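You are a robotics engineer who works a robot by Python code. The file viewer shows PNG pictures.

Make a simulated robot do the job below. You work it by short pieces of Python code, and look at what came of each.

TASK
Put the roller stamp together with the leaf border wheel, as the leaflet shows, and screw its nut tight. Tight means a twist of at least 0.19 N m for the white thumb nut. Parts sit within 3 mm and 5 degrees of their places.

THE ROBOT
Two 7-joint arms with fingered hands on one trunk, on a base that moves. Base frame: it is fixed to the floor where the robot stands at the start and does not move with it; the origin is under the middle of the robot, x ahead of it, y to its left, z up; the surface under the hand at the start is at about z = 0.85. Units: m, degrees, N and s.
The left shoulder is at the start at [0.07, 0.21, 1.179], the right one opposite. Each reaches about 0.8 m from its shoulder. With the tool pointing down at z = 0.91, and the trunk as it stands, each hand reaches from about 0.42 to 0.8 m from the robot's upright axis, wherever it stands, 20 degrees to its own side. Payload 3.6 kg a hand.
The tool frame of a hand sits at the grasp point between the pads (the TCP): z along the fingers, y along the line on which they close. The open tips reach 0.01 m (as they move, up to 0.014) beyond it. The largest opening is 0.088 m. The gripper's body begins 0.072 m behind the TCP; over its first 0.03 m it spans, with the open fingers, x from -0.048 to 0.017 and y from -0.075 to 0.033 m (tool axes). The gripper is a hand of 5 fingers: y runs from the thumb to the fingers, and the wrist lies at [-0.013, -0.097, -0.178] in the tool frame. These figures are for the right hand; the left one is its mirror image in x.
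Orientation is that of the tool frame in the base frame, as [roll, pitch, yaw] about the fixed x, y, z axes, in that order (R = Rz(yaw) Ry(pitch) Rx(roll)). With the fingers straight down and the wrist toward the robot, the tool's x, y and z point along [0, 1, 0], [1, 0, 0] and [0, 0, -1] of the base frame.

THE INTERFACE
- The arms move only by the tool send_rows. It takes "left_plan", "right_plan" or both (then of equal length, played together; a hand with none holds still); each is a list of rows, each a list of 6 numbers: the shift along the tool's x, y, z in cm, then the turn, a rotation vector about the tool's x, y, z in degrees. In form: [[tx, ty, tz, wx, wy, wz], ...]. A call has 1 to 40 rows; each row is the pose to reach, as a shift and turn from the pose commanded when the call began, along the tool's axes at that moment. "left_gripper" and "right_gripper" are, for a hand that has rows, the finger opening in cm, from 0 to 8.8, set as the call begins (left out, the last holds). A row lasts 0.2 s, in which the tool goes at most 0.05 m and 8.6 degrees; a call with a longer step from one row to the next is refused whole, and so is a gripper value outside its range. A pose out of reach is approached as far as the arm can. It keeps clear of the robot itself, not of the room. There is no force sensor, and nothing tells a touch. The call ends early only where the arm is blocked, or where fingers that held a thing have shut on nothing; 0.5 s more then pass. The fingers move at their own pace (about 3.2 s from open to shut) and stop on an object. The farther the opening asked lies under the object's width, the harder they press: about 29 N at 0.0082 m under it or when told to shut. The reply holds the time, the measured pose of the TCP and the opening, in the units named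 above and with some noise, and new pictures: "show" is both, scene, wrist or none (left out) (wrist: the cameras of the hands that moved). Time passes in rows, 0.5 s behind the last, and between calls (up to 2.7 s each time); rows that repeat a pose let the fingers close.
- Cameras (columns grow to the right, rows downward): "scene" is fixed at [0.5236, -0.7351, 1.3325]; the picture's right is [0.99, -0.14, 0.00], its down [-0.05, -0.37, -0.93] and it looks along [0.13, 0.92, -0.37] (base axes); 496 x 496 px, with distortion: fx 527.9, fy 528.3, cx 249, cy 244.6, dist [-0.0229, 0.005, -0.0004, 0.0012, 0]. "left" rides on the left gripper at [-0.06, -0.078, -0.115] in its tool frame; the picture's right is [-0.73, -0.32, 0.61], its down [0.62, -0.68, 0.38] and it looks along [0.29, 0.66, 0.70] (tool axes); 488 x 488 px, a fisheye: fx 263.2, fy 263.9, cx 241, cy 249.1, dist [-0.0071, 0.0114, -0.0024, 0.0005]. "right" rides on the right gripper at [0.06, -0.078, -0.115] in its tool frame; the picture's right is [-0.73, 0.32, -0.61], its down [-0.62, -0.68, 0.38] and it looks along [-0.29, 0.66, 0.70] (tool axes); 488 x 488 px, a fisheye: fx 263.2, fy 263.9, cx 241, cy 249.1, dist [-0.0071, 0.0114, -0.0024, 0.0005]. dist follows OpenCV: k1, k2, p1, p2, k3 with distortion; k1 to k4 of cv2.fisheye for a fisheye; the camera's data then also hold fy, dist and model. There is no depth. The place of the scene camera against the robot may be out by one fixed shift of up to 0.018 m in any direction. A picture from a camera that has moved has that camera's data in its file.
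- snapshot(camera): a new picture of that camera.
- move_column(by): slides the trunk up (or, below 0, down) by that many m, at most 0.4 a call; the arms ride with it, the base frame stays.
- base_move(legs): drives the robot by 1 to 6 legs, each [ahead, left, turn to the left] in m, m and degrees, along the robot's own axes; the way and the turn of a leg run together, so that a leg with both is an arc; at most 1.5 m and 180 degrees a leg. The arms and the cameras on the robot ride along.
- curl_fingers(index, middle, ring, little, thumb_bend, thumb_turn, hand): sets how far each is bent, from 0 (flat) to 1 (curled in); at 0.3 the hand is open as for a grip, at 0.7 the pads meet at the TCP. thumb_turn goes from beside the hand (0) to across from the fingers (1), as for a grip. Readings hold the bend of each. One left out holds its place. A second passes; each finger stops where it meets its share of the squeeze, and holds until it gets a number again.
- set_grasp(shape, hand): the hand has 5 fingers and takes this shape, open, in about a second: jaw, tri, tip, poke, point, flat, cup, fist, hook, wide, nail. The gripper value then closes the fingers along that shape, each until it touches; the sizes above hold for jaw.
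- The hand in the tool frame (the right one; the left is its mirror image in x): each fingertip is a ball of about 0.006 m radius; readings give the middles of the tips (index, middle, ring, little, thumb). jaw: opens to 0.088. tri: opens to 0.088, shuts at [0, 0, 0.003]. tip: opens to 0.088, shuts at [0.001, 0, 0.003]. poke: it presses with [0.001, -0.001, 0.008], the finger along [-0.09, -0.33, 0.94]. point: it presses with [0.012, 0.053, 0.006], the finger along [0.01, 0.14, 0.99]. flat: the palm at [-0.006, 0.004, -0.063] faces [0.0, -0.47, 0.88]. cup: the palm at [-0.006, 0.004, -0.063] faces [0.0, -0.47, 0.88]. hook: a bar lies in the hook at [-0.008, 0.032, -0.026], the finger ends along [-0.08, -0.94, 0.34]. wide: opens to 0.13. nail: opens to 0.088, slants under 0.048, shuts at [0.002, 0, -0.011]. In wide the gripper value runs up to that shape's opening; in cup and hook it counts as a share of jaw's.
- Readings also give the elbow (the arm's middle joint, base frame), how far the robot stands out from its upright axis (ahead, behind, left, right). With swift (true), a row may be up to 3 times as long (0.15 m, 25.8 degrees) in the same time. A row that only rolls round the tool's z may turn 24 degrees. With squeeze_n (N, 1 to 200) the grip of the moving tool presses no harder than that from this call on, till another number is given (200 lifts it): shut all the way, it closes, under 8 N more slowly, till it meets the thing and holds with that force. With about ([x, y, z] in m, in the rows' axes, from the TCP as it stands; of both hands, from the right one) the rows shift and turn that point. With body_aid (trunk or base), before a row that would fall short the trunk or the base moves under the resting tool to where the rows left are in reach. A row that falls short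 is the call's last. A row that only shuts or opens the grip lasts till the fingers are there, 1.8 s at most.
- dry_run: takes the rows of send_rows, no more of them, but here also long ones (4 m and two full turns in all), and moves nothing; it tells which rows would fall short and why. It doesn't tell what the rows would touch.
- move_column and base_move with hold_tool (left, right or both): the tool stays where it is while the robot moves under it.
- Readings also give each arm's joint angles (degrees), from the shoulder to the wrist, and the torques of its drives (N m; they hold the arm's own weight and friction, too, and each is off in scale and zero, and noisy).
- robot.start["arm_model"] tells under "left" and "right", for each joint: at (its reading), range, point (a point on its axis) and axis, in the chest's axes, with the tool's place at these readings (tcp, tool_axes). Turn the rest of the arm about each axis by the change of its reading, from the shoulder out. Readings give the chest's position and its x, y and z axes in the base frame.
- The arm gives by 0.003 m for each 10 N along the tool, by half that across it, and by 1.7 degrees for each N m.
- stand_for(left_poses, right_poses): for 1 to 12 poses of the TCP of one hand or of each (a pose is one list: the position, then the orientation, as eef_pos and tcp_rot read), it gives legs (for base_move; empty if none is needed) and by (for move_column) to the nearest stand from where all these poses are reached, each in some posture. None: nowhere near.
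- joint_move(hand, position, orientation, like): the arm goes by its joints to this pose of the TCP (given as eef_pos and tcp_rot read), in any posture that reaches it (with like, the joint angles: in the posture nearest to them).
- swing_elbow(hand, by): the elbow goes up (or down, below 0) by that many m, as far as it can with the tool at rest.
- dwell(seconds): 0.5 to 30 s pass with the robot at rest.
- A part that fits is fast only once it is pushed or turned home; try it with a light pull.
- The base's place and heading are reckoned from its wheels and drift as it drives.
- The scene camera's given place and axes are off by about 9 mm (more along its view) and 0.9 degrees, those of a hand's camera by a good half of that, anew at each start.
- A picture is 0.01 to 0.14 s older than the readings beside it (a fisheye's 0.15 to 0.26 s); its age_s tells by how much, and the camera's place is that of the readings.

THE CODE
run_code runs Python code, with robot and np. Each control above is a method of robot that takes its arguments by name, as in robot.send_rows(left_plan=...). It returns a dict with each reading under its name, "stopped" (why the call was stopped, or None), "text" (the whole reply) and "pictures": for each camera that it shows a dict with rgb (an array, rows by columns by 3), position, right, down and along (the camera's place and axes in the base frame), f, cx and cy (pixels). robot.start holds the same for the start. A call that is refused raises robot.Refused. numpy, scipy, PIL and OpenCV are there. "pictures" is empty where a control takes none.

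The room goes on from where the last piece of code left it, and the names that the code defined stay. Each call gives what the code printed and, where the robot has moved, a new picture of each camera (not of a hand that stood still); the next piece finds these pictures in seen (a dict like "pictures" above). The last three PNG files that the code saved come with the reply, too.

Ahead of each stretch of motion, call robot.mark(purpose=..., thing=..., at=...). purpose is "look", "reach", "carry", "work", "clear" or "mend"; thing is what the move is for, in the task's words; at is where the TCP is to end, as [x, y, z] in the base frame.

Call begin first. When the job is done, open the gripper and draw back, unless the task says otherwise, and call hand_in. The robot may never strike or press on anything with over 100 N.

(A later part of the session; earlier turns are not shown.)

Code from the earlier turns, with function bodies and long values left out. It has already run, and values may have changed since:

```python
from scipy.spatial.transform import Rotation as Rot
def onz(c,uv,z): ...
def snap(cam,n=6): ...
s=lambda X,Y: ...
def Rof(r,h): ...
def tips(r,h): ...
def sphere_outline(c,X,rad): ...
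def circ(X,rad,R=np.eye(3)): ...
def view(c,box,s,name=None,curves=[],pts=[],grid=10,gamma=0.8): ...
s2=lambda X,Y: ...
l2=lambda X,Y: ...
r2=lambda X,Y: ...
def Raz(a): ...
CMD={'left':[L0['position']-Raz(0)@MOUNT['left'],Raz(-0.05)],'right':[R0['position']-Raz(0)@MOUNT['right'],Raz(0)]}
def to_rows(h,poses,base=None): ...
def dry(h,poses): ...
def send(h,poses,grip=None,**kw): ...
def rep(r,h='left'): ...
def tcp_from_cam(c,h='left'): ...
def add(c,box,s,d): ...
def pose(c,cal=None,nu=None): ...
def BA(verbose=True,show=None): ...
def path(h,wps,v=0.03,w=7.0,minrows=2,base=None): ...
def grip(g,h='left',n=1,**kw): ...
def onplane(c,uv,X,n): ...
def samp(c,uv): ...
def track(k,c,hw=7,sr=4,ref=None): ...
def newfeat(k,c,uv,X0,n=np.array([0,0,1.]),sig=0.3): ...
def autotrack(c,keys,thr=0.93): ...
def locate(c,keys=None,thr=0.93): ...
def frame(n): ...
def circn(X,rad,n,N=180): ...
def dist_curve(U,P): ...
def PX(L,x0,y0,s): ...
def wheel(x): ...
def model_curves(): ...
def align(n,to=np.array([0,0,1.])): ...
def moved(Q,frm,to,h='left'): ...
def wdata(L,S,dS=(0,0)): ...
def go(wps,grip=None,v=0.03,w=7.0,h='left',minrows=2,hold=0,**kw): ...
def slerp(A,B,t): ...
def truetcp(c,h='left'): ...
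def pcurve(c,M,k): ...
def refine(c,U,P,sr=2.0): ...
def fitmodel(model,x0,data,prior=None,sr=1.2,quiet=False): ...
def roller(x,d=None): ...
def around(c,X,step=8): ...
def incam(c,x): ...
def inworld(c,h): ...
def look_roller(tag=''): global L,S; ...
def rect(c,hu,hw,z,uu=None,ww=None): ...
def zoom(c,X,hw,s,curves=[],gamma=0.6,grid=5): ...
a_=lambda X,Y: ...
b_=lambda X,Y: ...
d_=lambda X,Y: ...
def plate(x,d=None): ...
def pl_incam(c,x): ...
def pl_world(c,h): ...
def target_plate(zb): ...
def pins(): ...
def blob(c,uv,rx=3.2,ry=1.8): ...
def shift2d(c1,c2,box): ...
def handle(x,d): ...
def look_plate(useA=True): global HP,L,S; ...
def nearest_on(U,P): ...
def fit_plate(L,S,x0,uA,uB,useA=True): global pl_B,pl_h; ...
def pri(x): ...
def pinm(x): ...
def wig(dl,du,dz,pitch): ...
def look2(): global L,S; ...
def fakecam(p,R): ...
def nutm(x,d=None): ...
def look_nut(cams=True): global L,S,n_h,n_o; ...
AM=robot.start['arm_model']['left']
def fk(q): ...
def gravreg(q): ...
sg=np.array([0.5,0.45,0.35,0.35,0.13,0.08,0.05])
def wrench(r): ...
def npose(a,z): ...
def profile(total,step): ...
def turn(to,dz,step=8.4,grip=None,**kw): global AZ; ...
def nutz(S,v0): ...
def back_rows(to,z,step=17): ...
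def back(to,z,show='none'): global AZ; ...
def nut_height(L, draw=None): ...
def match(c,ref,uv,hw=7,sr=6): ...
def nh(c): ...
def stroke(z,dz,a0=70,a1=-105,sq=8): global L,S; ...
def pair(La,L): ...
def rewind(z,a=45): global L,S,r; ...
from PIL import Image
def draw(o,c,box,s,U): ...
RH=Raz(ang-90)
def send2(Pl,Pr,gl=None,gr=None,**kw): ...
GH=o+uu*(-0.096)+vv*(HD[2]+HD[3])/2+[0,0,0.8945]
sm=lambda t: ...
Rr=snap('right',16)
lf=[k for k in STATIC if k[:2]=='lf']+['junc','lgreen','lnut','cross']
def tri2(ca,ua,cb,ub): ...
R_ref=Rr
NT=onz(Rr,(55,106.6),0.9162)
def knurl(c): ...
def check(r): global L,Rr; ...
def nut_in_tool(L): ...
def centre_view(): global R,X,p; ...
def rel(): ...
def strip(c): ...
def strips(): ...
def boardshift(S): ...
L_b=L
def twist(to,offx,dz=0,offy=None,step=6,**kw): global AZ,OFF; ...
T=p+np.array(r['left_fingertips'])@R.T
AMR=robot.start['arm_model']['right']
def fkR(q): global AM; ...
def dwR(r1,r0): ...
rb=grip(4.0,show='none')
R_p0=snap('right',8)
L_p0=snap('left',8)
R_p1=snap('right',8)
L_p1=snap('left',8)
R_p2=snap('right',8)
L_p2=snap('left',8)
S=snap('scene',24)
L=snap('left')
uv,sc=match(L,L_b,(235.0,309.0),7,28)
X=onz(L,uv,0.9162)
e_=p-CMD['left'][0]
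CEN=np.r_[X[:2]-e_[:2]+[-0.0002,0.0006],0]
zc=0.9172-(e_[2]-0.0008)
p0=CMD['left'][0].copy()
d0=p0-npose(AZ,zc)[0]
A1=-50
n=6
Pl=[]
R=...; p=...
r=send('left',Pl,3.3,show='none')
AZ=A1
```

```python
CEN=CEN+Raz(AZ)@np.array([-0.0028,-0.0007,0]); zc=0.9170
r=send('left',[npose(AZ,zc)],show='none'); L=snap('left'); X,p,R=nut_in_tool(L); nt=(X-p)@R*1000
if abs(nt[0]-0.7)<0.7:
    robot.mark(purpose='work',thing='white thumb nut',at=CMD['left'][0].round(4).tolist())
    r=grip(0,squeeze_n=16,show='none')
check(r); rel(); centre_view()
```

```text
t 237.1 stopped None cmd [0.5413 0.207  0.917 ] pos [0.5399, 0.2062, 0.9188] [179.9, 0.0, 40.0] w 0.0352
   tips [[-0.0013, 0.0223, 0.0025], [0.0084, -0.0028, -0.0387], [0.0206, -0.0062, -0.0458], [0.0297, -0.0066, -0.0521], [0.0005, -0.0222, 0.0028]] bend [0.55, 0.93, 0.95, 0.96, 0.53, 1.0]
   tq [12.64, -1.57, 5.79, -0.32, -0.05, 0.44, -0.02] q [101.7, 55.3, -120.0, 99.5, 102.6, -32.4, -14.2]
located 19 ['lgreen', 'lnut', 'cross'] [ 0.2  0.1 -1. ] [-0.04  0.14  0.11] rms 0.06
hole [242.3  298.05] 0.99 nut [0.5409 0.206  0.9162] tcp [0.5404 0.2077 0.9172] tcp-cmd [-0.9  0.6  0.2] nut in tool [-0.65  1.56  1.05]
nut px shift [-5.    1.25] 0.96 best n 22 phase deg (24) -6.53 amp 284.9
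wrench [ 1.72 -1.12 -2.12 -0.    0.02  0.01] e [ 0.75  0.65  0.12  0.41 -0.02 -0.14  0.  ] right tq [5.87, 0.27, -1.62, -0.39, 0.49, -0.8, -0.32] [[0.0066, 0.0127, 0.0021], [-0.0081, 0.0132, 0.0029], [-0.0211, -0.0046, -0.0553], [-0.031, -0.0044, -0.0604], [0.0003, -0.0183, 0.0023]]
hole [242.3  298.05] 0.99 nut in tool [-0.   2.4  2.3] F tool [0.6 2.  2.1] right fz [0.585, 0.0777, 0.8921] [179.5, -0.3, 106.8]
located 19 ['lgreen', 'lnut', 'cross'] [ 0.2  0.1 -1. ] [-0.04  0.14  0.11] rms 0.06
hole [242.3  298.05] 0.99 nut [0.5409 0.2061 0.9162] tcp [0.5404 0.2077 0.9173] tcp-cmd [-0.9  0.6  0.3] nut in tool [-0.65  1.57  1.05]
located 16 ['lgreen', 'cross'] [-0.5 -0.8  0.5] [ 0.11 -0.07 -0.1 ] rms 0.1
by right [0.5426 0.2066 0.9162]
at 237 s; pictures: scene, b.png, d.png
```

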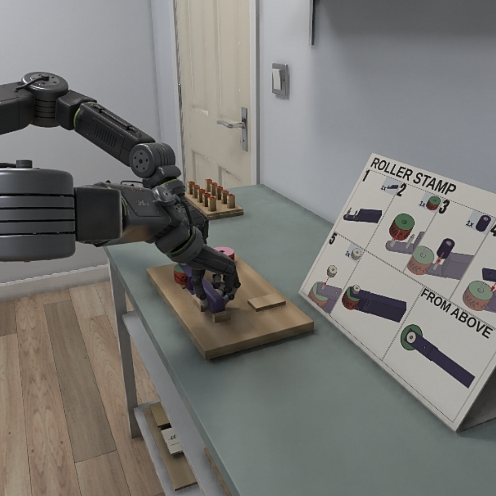

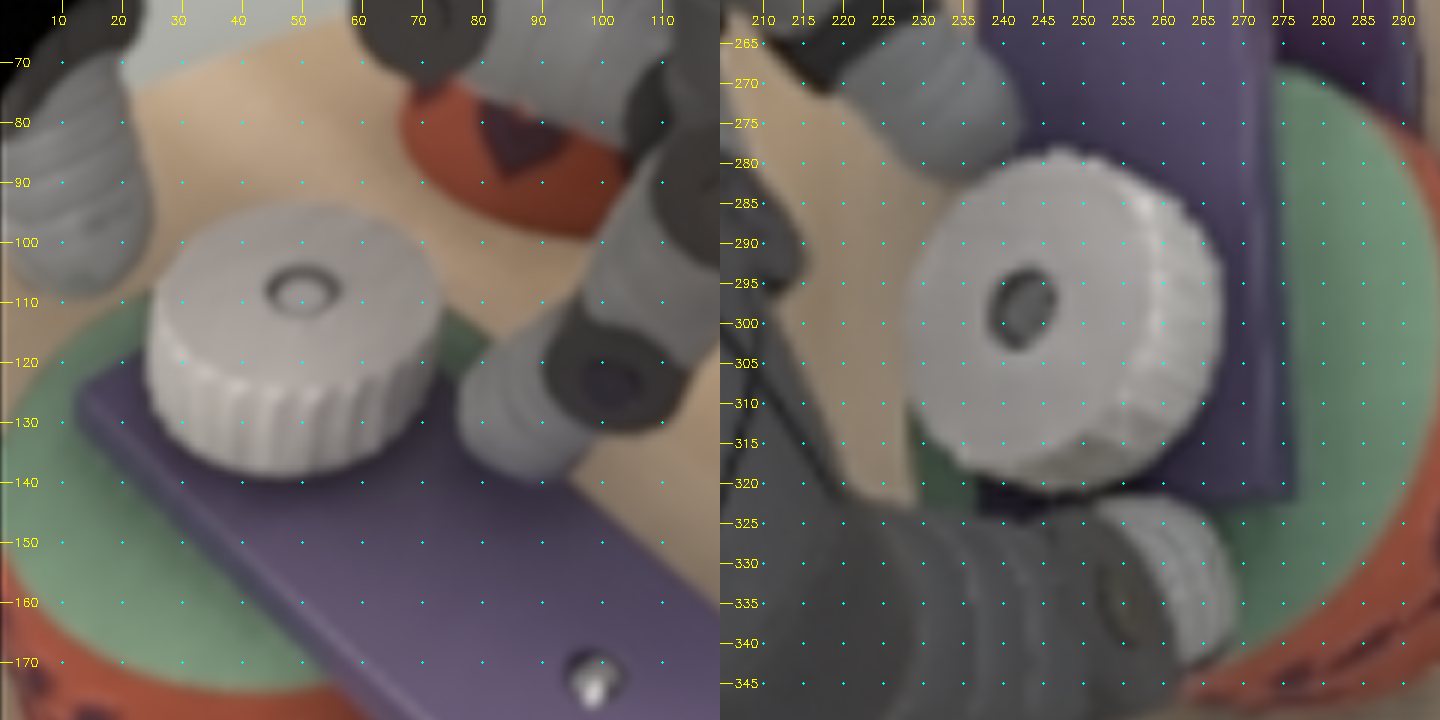

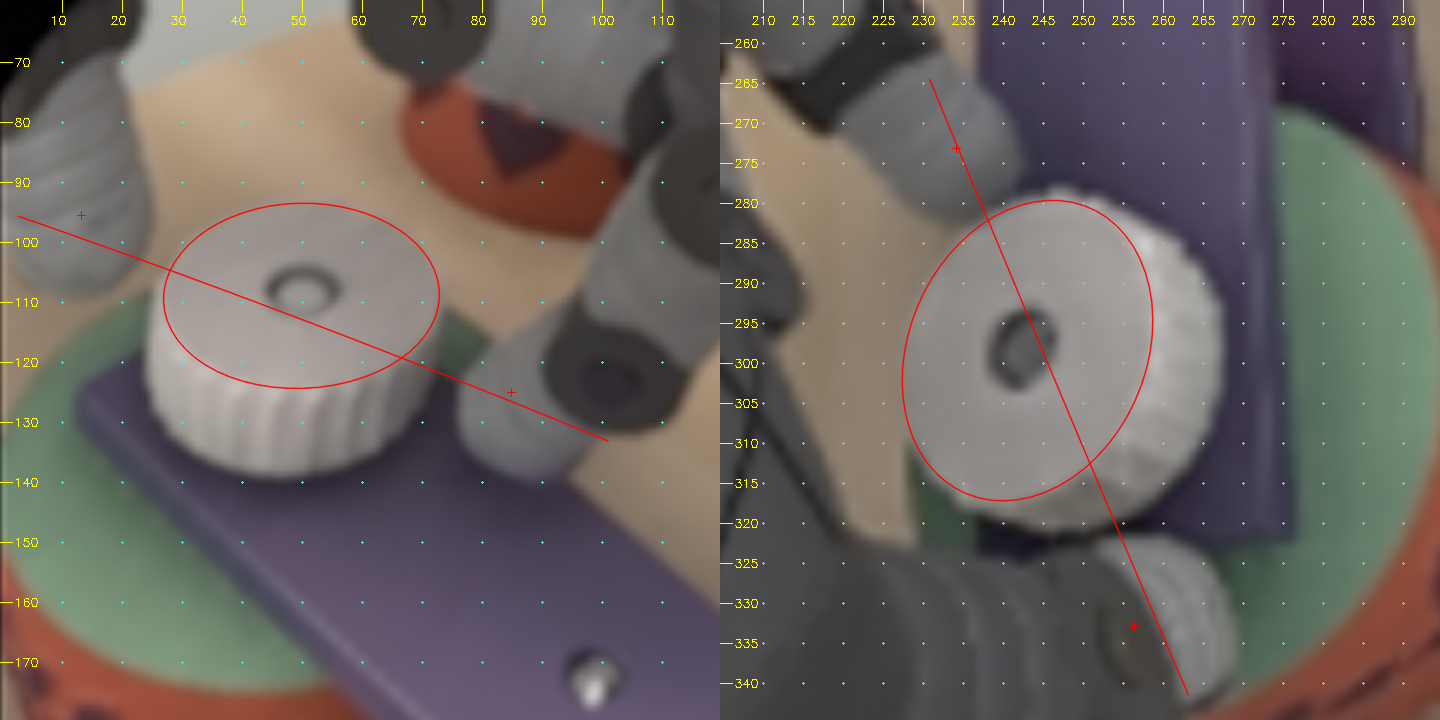

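```python
CEN=CEN+Raz(AZ)@np.array([-0.0015,0,0])
robot.mark(purpose='work',thing='white thumb nut',at=npose(AZ,zc)[0].round(4).tolist())
r=send('left',[npose(AZ,zc)],0,squeeze_n=16,show='none')
check(r); rel(); centre_view()
```

```text
t 238.0 stopped None cmd [0.5402 0.2061 0.917 ] pos [0.5391, 0.2047, 0.9181] [179.7, 0.0, 40.0] w 0.0244
   tips [[-0.0005, 0.0179, 0.0032], [0.0084, -0.0028, -0.0387], [0.0206, -0.0062, -0.0458], [0.0297, -0.0066, -0.0521], [0.0003, -0.0167, 0.0021]] bend [0.58, 0.93, 0.95, 0.96, 0.6, 1.0]
   tq [12.18, -1.67, 5.4, -0.65, -0.1, 0.43, -0.03] q [101.9, 55.4, -120.1, 100.0, 102.2, -32.3, -13.7]
nut px shift [-5.    1.25] 0.94 best n 22 phase deg (24) -6.59 amp 305.1
wrench [ 0.91 -1.12 -0.74  0.    0.01 -0.01] e [ 0.33  0.57 -0.27  0.07 -0.07 -0.16 -0.01] right tq [5.87, 0.39, -1.56, -0.54, 0.47, -0.78, -0.36] [[0.0066, 0.0127, 0.0021], [-0.0081, 0.0132, 0.0029], [-0.0211, -0.0046, -0.0553], [-0.031, -0.0044, -0.0604], [0.0003, -0.0183, 0.0023]]
hole [239.55 300.3 ] 0.98 nut in tool [2.3 2.3 2.2] F tool [-0.   1.4  0.7] right fz [0.585, 0.0777, 0.8921] [179.5, -0.3, 106.8]
located 19 ['lgreen', 'lnut', 'cross'] [-0.   0.8 -0.4] [0.04 0.08 0.12] rms 0.04
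hole [239.55 300.3 ] 0.98 nut [0.5406 0.2058 0.9162] tcp [0.5379 0.206  0.9179] tcp-cmd [-2.3 -0.1  0.9] nut in tool [1.99 1.89 1.66]
located 16 ['lgreen', 'cross'] [-0.6 -0.7  0.6] [ 0.09 -0.07 -0.11] rms 0.1
by right [0.5426 0.2066 0.9162]
at 238 s; pictures: scene, left, c.png, d.png
```

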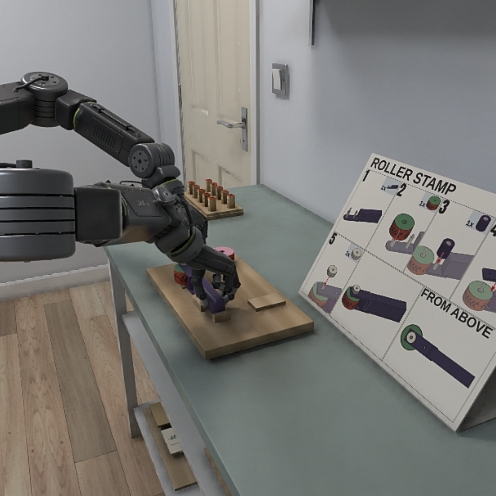

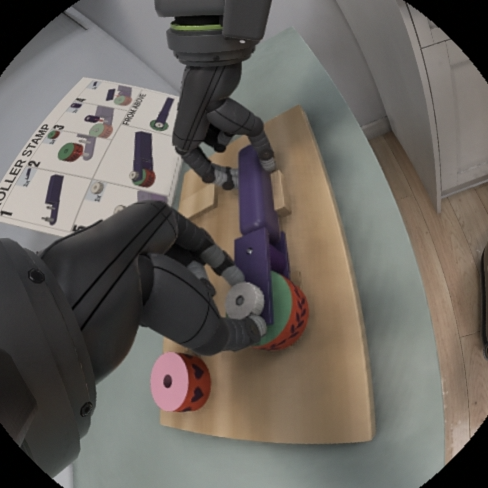

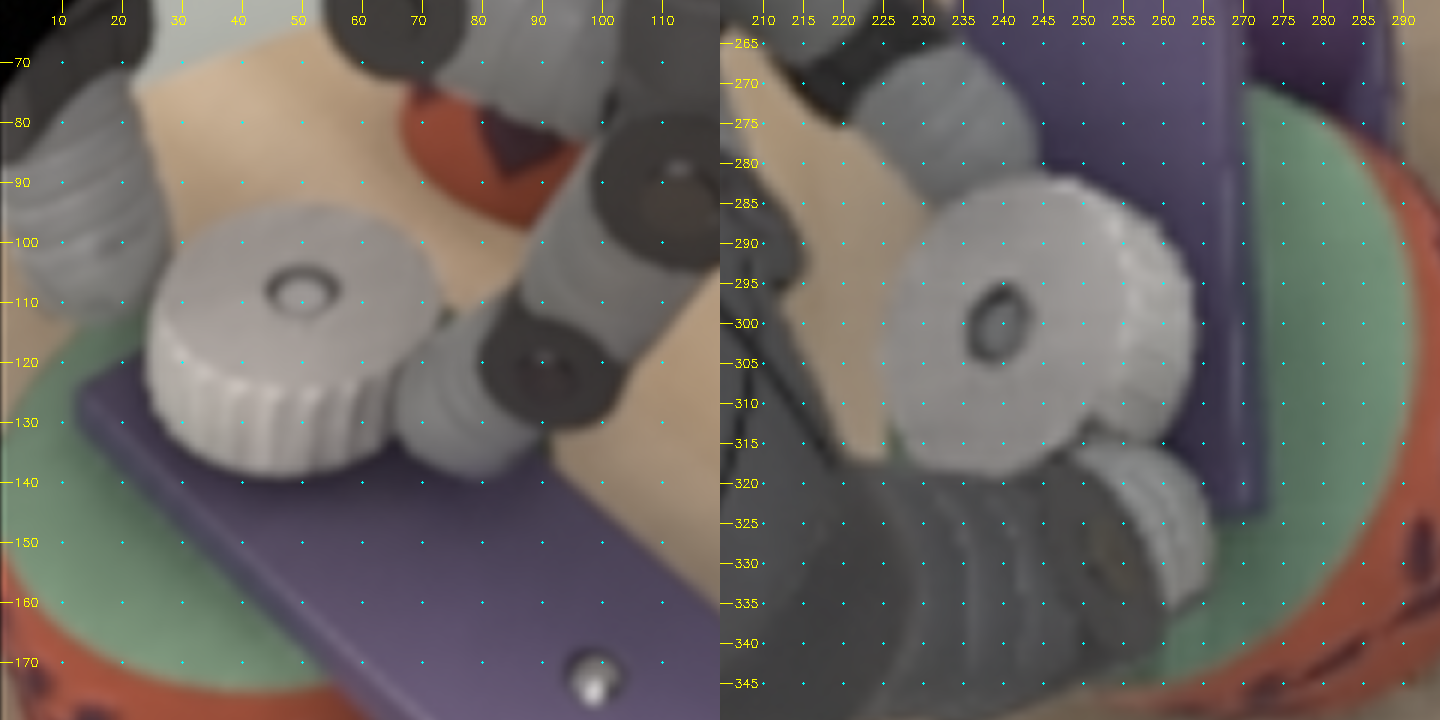

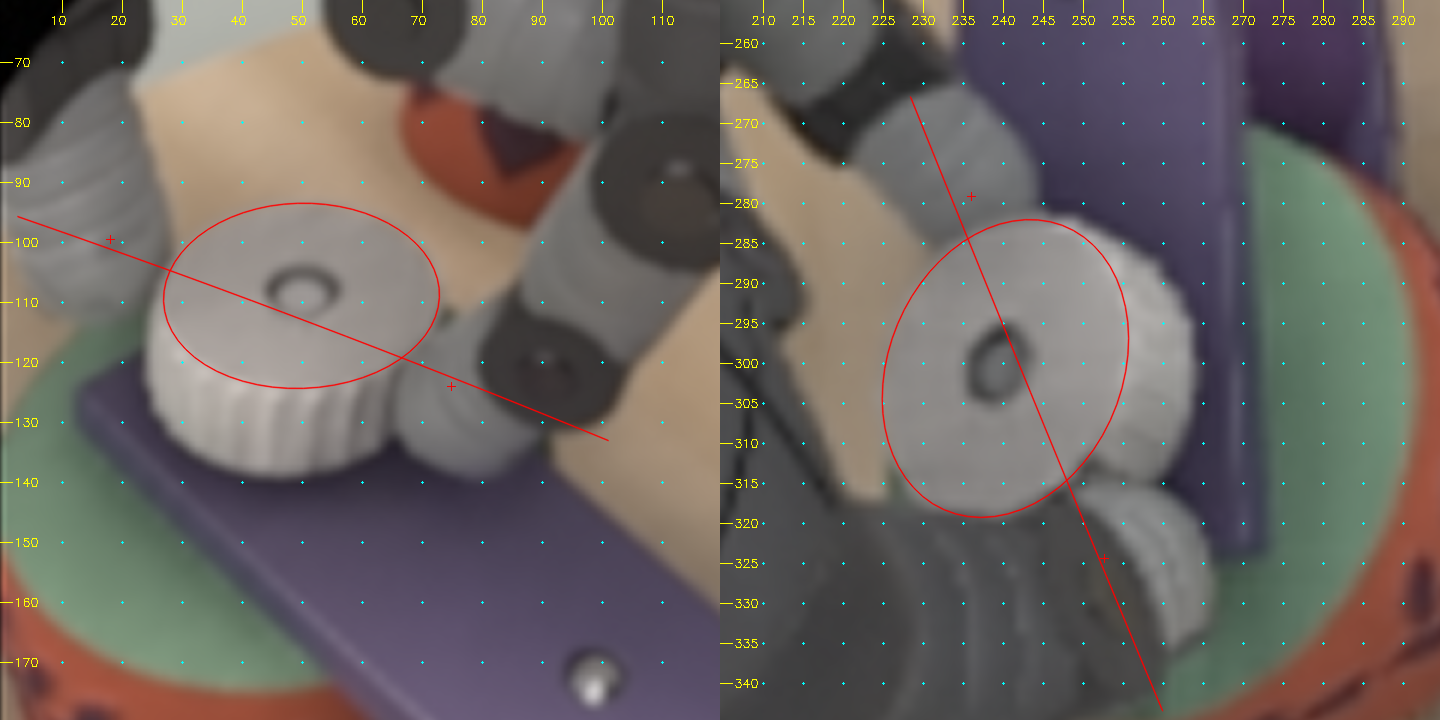

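```python
def hold(n=2):
    W=[]
    for i in range(n):
        r=robot.dwell(seconds=0.5); w,e=wrench(r); W.append(w); print('t',r['time'],'F tool',(w[:3]@Raz(AZ)).round(1),'Tz',w[5].round(3),'J7',r['left_joint torques'][-1],'yaw',r['left_tcp_rot'][2],'tips',r['left_fingertips'][0],r['left_fingertips'][4],r['left_width'])
    return r
r=hold(1); check(r); rel()
r=twist(-66,0.0000,dz=-0.0010); print(wrench(r)[0].round(2)); r=hold(2); check(r); rel()
```

```text
t 238.5 F tool [-0.5  2.3  1.3] Tz 0.029 J7 -0.08 yaw 40.0 tips [-0.0001, 0.0169, 0.0027] [-0.0005, -0.0151, 0.0025] 0.0211
nut px shift [-5.  1.] 0.93 best n 22 phase deg (24) -6.35 amp 291.8
wrench [ 1.05 -2.08 -1.27  0.01  0.01  0.03] e [ 0.29  1.13 -0.16 -0.18 -0.12 -0.22 -0.06] right tq [6.04, 0.48, -1.55, -0.87, 0.47, -0.86, -0.33] [[0.0066, 0.0127, 0.0021], [-0.0081, 0.0132, 0.0029], [-0.0211, -0.0046, -0.0553], [-0.031, -0.0044, -0.0604], [0.0003, -0.0183, 0.0023]]
hole [239.3 300.3] 0.97 nut in tool [2.5 2.5 2.3] F tool [-0.5  2.3  1.3] right fz [0.585, 0.0777, 0.8921] [179.5, -0.3, 106.8]
t 239.8 stopped None cmd [0.541  0.2067 0.916 ] pos [0.5401, 0.2052, 0.9184] [179.7, 0.0, 24.4] w 0.0207
   tips [[-0.0013, 0.0153, 0.0031], [0.0072, -0.0025, -0.0494], [0.0208, -0.0039, -0.0548], [0.0312, -0.004, -0.0591], [-0.0023, -0.0153, 0.0021]] bend [0.61, 1.0, 1.0, 1.0, 0.62, 1.0]
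   tq [12.34, -1.78, 6.15, -0.96, -0.03, 0.63, -0.19] q [94.5, 54.5, -110.6, 92.6, 117.2, -42.1, -42.4]
[-1.59  0.21  0.44 -0.   -0.01  0.17]
t 240.3 F tool [-8.6 -0.3 -0.7] Tz 0.048 J7 -0.31 yaw 24.2 tips [-0.0003, 0.013, 0.0038] [-0.0011, -0.0125, 0.0016] 0.0178
t 240.8 F tool [-8.2  0.  -0.2] Tz 0.053 J7 -0.31 yaw 24.0 tips [-0.0003, 0.013, 0.0038] [-0.0011, -0.0125, 0.0016] 0.0177
nut px shift [ 2.  -3.5] 0.87 best n 18 phase deg (24) -7.41 amp 86.5
wrench [-7.45 -3.32  0.18 -0.01  0.    0.05] e [ 1.85  1.45  0.91 -3.04 -1.05  1.08 -0.29] right tq [5.61, 0.47, -1.76, 0.1, 0.67, -0.89, -0.35] [[0.0072, 0.0126, 0.0028], [-0.0073, 0.0142, 0.0036], [-0.0211, -0.0046, -0.0553], [-0.031, -0.0044, -0.0604], [0.0003, -0.0183, 0.0023]]
hole [226.3 288.3] 0.61 nut in tool [ 7.7 15.6  1.6] F tool [-8.2  0.  -0.2] right fz [0.585, 0.0775, 0.8924] [179.5, -0.3, 106.7]
at 241 s; pictures: scene, left, a.png, b.png
```

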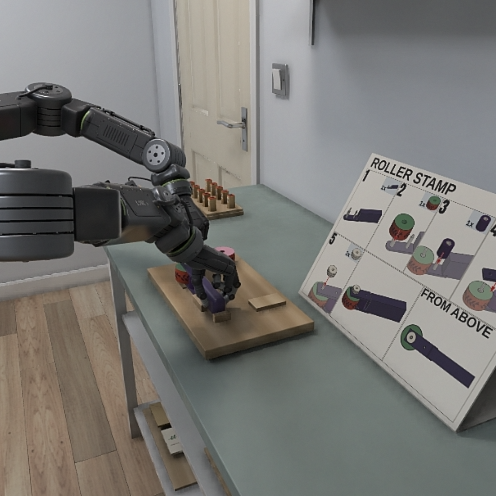

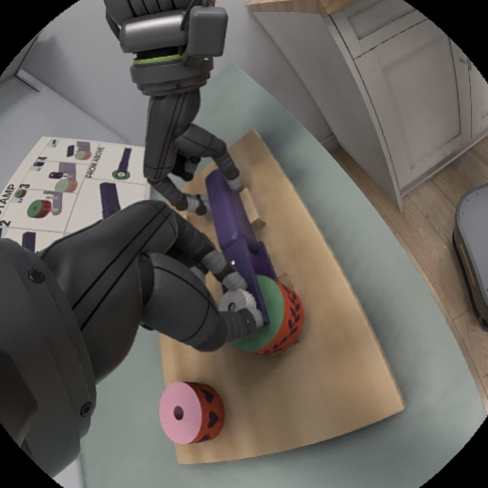

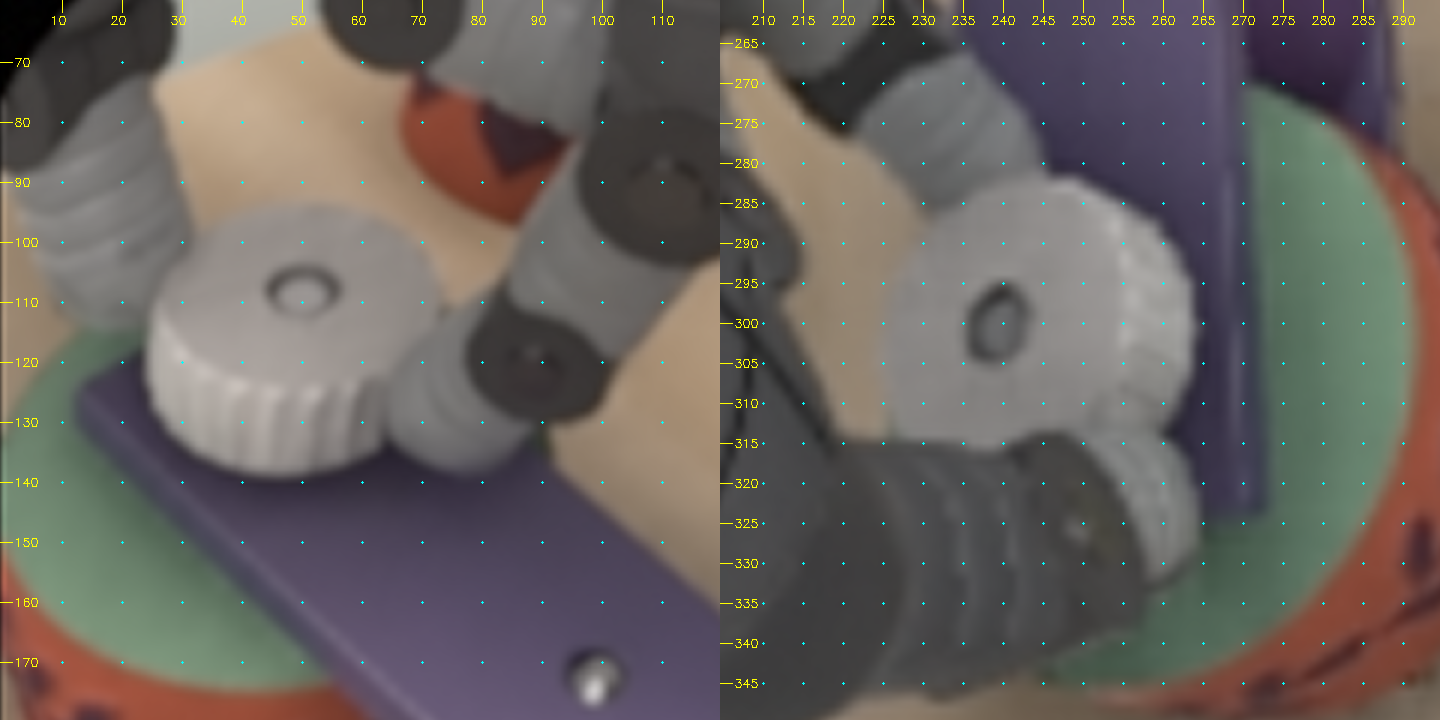

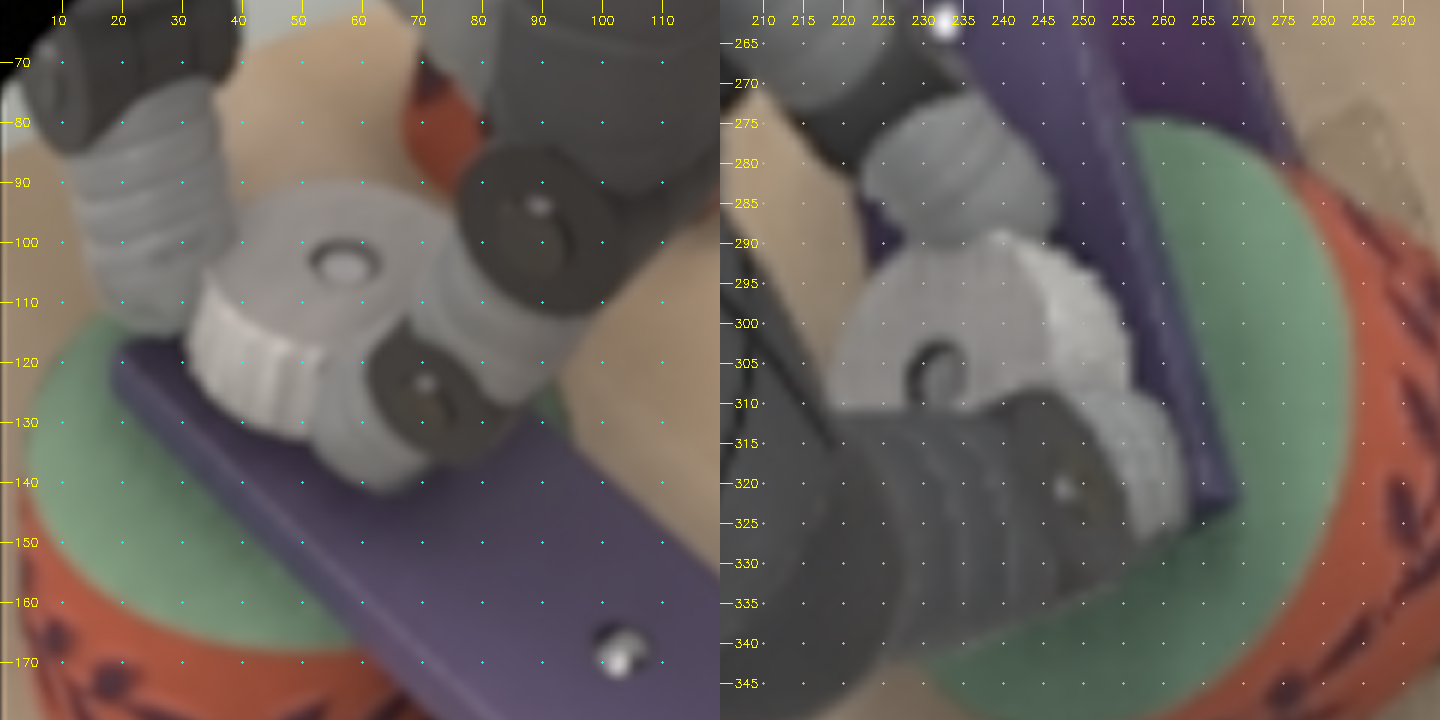

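```python
robot.mark(purpose='mend',thing='white thumb nut',at=[0.542,0.207,0.929])
p0,R0_=CMD['left']; CEN=np.array([0.5412+0.0012,0.2062-0.0002,0]); OFF=np.array([0.0012,0.0028,0])
P_=[(p0,R0_)]+path('left',[(p0+[0,0,0.011],Raz(-62)),npose(-45,0.932)],0.008,6,4)
r=send('left',P_,3.6,squeeze_n=200,show='none'); AZ=-45
robot.set_grasp(shape='tri',hand='left')
r=grip(0.4,n=2,show='none'); r=hold(1)
def topview(name='d.png'):
    global L,Rr,Xr,T
    L=snap('left');Rr=snap('right',12);locate(L,lf,0.88);locate(Rr,lf,0.88)
    p,R=truetcp(L);T=(p+np.array(r['left_fingertips'])@R.T)[[0,1,4]]
    uB,sc=match(Rr,R_ref,(20,124),6,12); Xr=NT+onz(Rr,uB,0.904)-onz(R_ref,(20,124),0.904)
    print('nut by right (plate corner)',Xr,round(sc,2),'tcp',p,'tcp-cmd',((p-CMD['left'][0])*1000).round(1),'nut in tool',((Xr-p)@R*1000).round(1))
    cur=[circ(Xr,0.0118)]; G=[np.r_[t[:2],Xr[2]] for t in T]
    Image.fromarray(np.hstack([view(Rr,(0,40,120,160),6,None,cur,list(T)+G,gamma=0.7,grid=10),view(L,(205,260,295,350),8,None,cur,list(T)+G,gamma=0.7,grid=5)])).save(name)
topview(); knurl(Rr)
```

```text
t 243.7 stopped None cmd [0.5396 0.2071 0.932 ] pos [0.54, 0.2065, 0.9324] [179.5, 0.0, 44.8] w 0.037
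   tips [[-0.0007, 0.0245, 0.0029], [0.0071, -0.004, -0.0393], [0.0213, -0.0057, -0.047], [0.0295, -0.0069, -0.0515], [0.0005, -0.0252, 0.0026]] bend [0.53, 0.93, 0.95, 0.96, 0.52, 1.0]
   tq [12.44, -1.99, 5.44, -0.53, -0.15, 0.56, 0.02] q [105.7, 55.8, -122.5, 102.6, 96.8, -31.9, -3.1]
t 248.0 stopped None cmd [0.5396 0.2071 0.932 ] pos [0.54, 0.2066, 0.9324] [179.5, -0.1, 44.8] w 0.0044
   tips [[-0.007, 0.0086, 0.0036], [0.0072, 0.0069, 0.0037], [0.0213, -0.0057, -0.047], [0.0295, -0.0069, -0.0515], [-0.0002, -0.0086, 0.0026]] bend [0.68, 0.69, 0.95, 0.96, 0.68, 1.0]
   tq [12.04, -2.36, 5.82, -0.74, -0.08, 0.53, -0.02] q [105.7, 55.8, -122.5, 102.5, 96.7, -32.0, -3.2]
t 248.6 F tool [0.1 0.8 0.9] Tz -0.024 J7 0.0 yaw 44.8 tips [-0.007, 0.0086, 0.0036] [-0.0002, -0.0086, 0.0026] 0.0043
located 21 ['lgreen', 'lnut', 'cross'] [-0.3 -0.2 -0.2] [-0.12  0.08 -0.05] rms 0.05
located 16 ['lgreen', 'cross'] [-0.1 -0.9 -0.2] [ 0.1   0.07 -0.09] rms 0.08
nut by right (plate corner) [0.5446 0.2071 0.9162] 0.93 tcp [0.5388 0.2069 0.9318] tcp-cmd [-0.8 -0.2 -0.2] nut in tool [ 4.3  3.9 15.6]
nut px shift [8. 8.] 0.47 best n 23 phase deg (24) -5.69 amp 50.1
at 249 s; pictures: scene, left, d.png
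```

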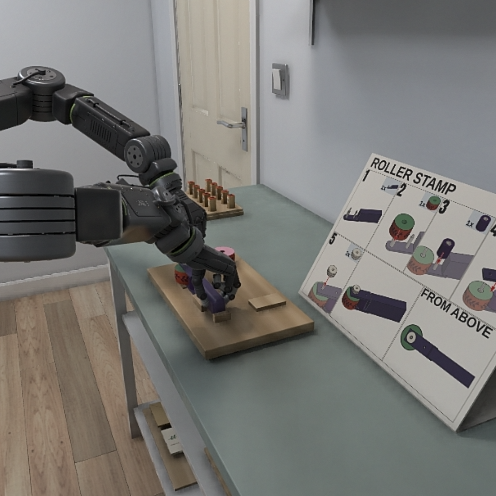

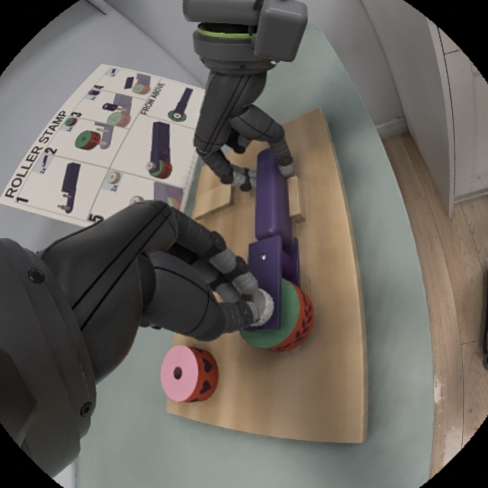

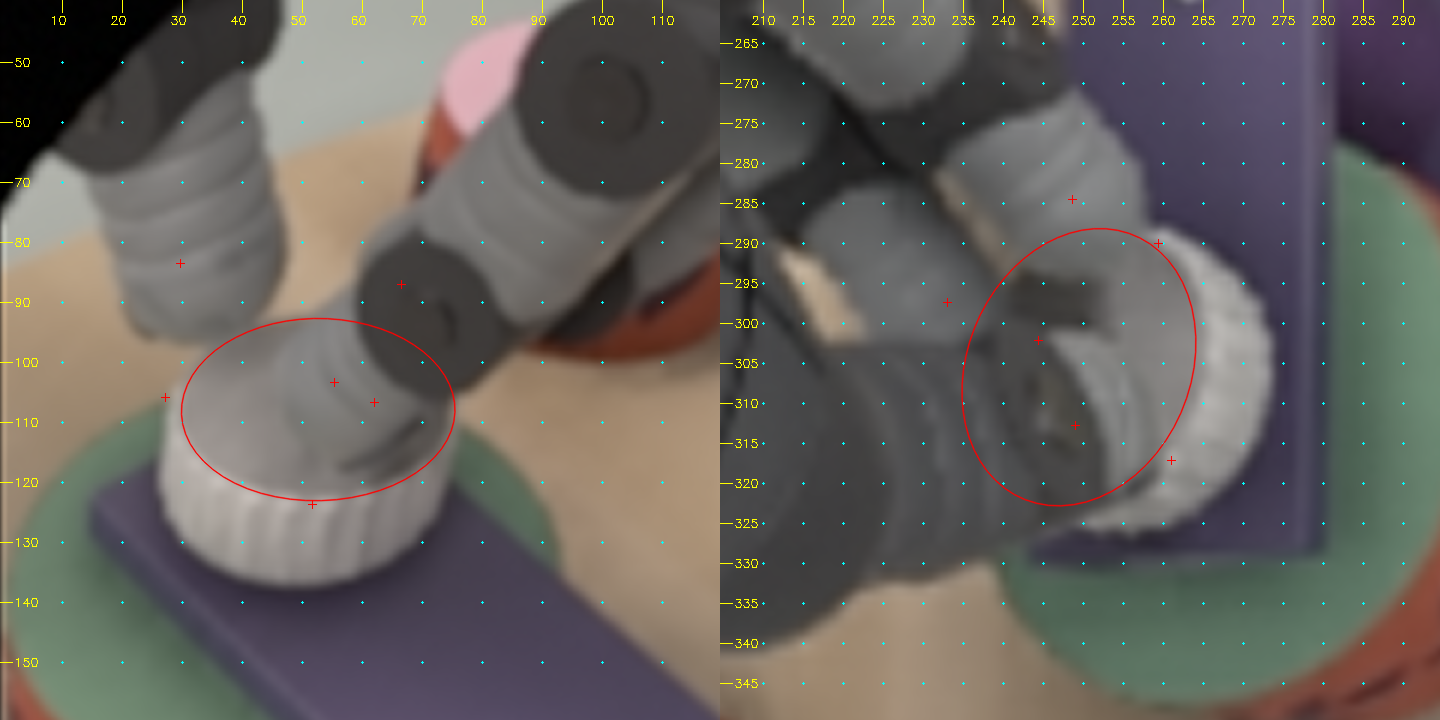

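```python
CEN=np.r_[(CMD['left'][0]+Raz(AZ)@np.array([0.0027,0.0019,0]))[:2],0]; OFT=np.array([0,0.0012,0.008]); TILT=-4
def tpose(a,z):
    R=Raz(a)@Rot.from_rotvec([TILT,0,0],degrees=True).as_matrix(); return (np.r_[(CEN-R@OFT)[:2],z],R)
robot.mark(purpose='reach',thing='white thumb nut',at=tpose(AZ,0.9255)[0].round(4).tolist())
r=go([tpose(AZ,0.930),tpose(AZ,0.9255)],minrows=5,show='none'); r=hold(1); topview()
R_t0=Rr
```

```text
t 250.1 stopped None cmd [0.5416 0.2089 0.9255] pos [0.5411, 0.2087, 0.9271] [175.8, 0.0, 45.0] w 0.0044
   tips [[-0.007, 0.0086, 0.0036], [0.0066, 0.0081, 0.0036], [0.0213, -0.0057, -0.047], [0.0295, -0.0069, -0.0515], [-0.0002, -0.0086, 0.0026]] bend [0.68, 0.69, 0.95, 0.96, 0.68, 1.0]
   tq [11.19, -1.95, 5.42, -0.33, -0.05, 0.54, -0.01] q [103.8, 57.9, -122.0, 103.5, 95.4, -27.6, -4.0]
t 250.6 F tool [0.  1.3 0.6] Tz 0.0 J7 -0.03 yaw 45.0 tips [-0.007, 0.0086, 0.0036] [-0.0001, -0.0098, 0.0017] 0.0055
located 21 ['lgreen', 'lnut', 'cross'] [-0.6  0.1 -1.2] [ 0.01  0.1  -0.02] rms 0.06
located 16 ['lgreen', 'cross'] [-0.1 -0.9 -0.2] [ 0.1   0.07 -0.09] rms 0.08
nut by right (plate corner) [0.5446 0.2071 0.9162] 0.93 tcp [0.5398 0.2088 0.9271] tcp-cmd [-1.8 -0.1  1.6] nut in tool [ 2.3  3.8 11.2]
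at 251 s; pictures: scene, left, d.png
```

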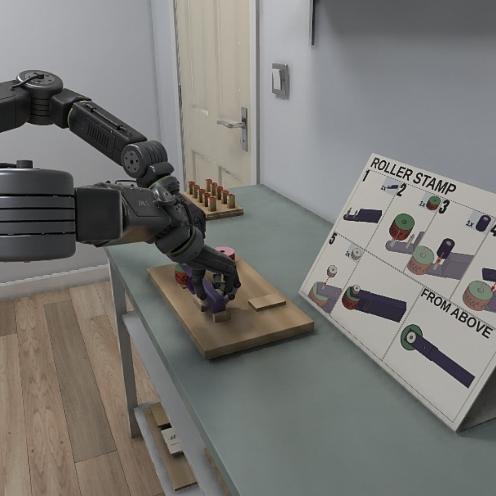

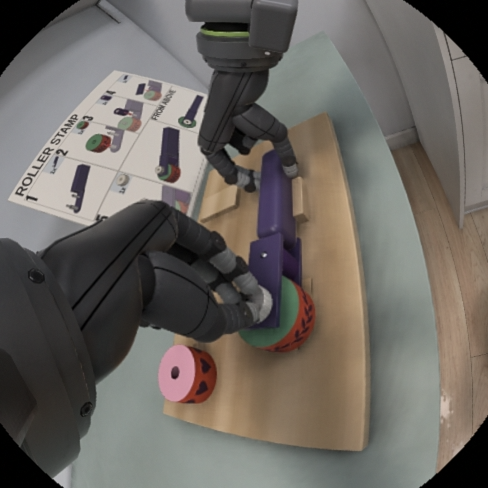

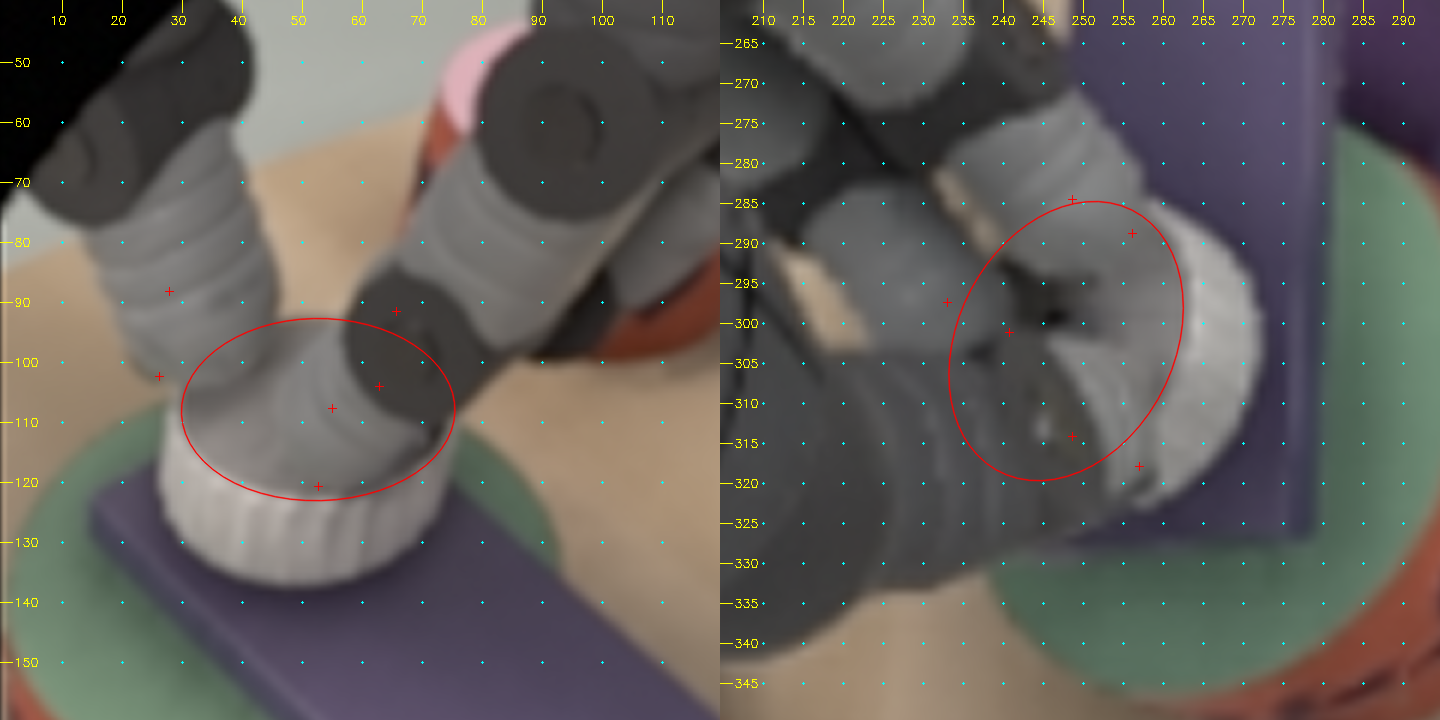

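```python
CEN=CEN+Raz(AZ)@np.array([0.0003,0.0005,0])
robot.mark(purpose='work',thing='white thumb nut',at=tpose(AZ,0.925)[0].round(4).tolist())
r=go([tpose(AZ,0.9140)],v=0.003,minrows=5,show='none'); r=hold(1); topview(); print(dwR(r,rb))
```

```text
t 252.1 stopped None cmd [0.5421 0.2088 0.914 ] pos [0.5416, 0.2084, 0.9267] [175.6, -0.3, 45.2] w 0.0035
   tips [[-0.0087, 0.0064, 0.0023], [0.0066, 0.0081, 0.0036], [0.0213, -0.0057, -0.047], [0.0295, -0.0069, -0.0515], [-0.0002, -0.0083, 0.0028]] bend [0.69, 0.69, 0.95, 0.96, 0.69, 1.0]
   tq [1.83, -4.13, -2.25, -0.06, -0.39, -1.02, -0.15] q [103.2, 57.5, -121.7, 102.8, 95.4, -27.3, -4.1]
t 252.6 F tool [ -1.6  -3.5 -22.7] Tz 0.085 J7 -0.29 yaw 45.2 tips [-0.0072, 0.007, 0.0031] [0.0003, -0.0091, 0.0037] 0.0042
located 21 ['lgreen', 'lnut', 'cross'] [-0.4 -0.1  0.1] [-0.02 -0.01 -0.01] rms 0.05
located 16 ['lgreen', 'cross'] [-0.  -1.5  0.4] [ 0.17 -0.01 -0.15] rms 0.1
nut by right (plate corner) [0.5449 0.2063 0.9162] 0.94 tcp [0.541  0.2082 0.9257] tcp-cmd [-1.1 -0.6 11.7] nut in tool [1.4 3.3 9.8]
[ 4.14  2.3  15.35  0.14 -0.06 -0.02]
at 253 s; pictures: scene, d.png
```

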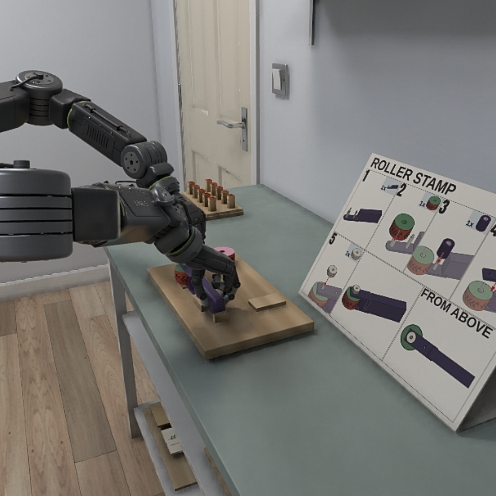

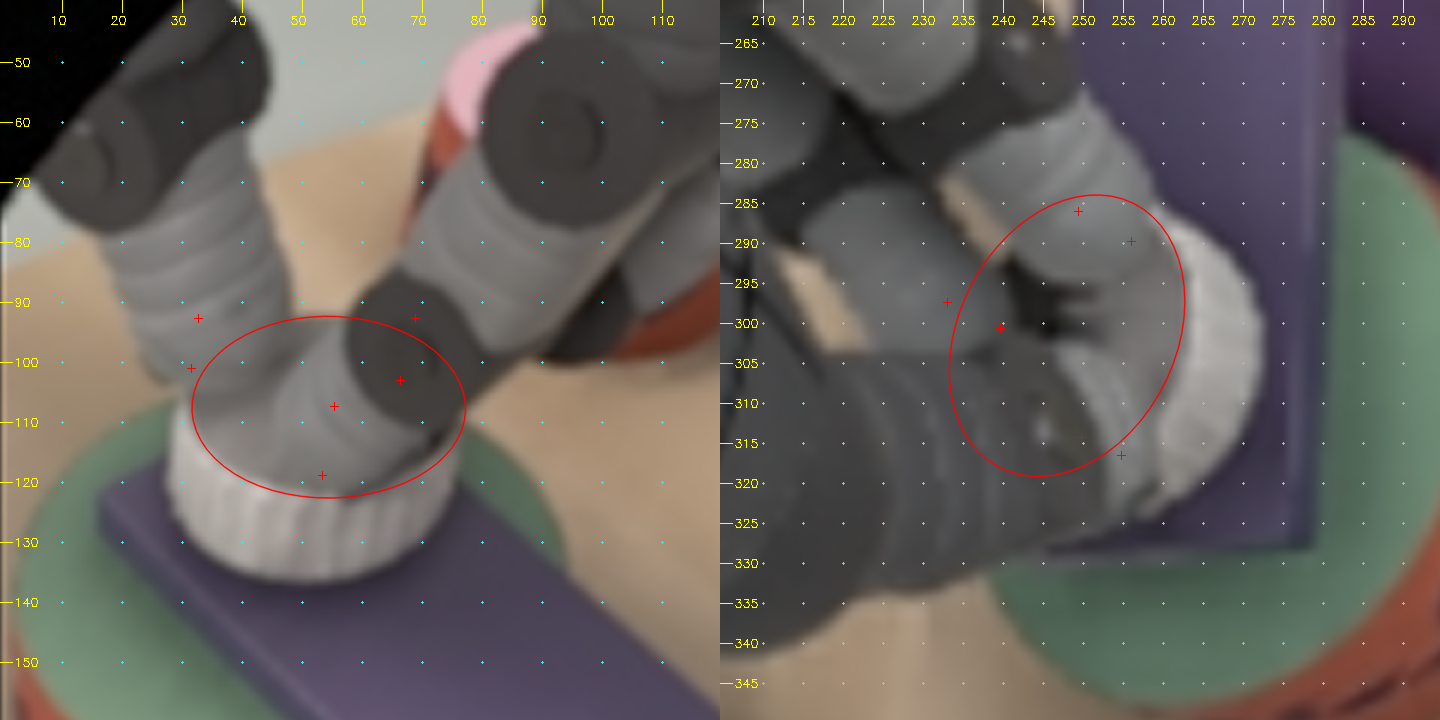

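```python
CEN=CEN+np.array([-0.0015,0.0004,0])
r=go([tpose(AZ,0.9055)],v=0.003,minrows=4,show='none'); print(wrench(r)[0].round(2)); r=hold(2); topview(); print(dwR(r,rb)); R_t1=Rr; r_t1=r
```

```text
t 254.1 stopped None cmd [0.5406 0.2092 0.9055] pos [0.5385, 0.2068, 0.9263] [175.0, -0.2, 45.4] w 0.0058
   tips [[-0.007, 0.0081, 0.0029], [0.0075, 0.0021, 0.0002], [0.0212, -0.006, -0.0504], [0.03, -0.007, -0.0551], [0.0012, -0.0082, 0.0014]] bend [0.69, 0.72, 0.98, 0.99, 0.68, 1.0]
   tq [-6.02, -4.02, -8.55, 1.42, -0.61, -2.77, -0.38] q [102.7, 58.0, -121.6, 103.0, 94.8, -26.4, -3.9]
[-2.32  4.4  38.18  0.    0.03  0.17]
t 254.6 F tool [  1.2  -3.8 -37.8] Tz 0.24 J7 -0.45 yaw 45.3 tips [-0.007, 0.0081, 0.0029] [0.0012, -0.0082, 0.0014] 0.0057
t 255.1 F tool [  0.6  -2.2 -36.3] Tz 0.225 J7 -0.46 yaw 45.2 tips [-0.0059, 0.008, 0.0023] [0.0016, -0.009, 0.0014] 0.0076
located 21 ['lgreen', 'lnut', 'cross'] [ 0.2  0.1 -0.5] [0.01 0.21 0.12] rms 0.05
located 17 ['lgreen', 'cross'] [-0.7 -0.4  0.1] [ 0.12  0.   -0.16] rms 0.08
nut by right (plate corner) [0.5448 0.2061 0.9162] 0.93 tcp [0.5383 0.2078 0.9254] tcp-cmd [-2.3 -1.4 19.9] nut in tool [3.4 5.  9.7]
[ 5.88  2.6  13.32  0.06 -0.02  0.03]
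at 255 s; pictures: scene, left, d.png
```

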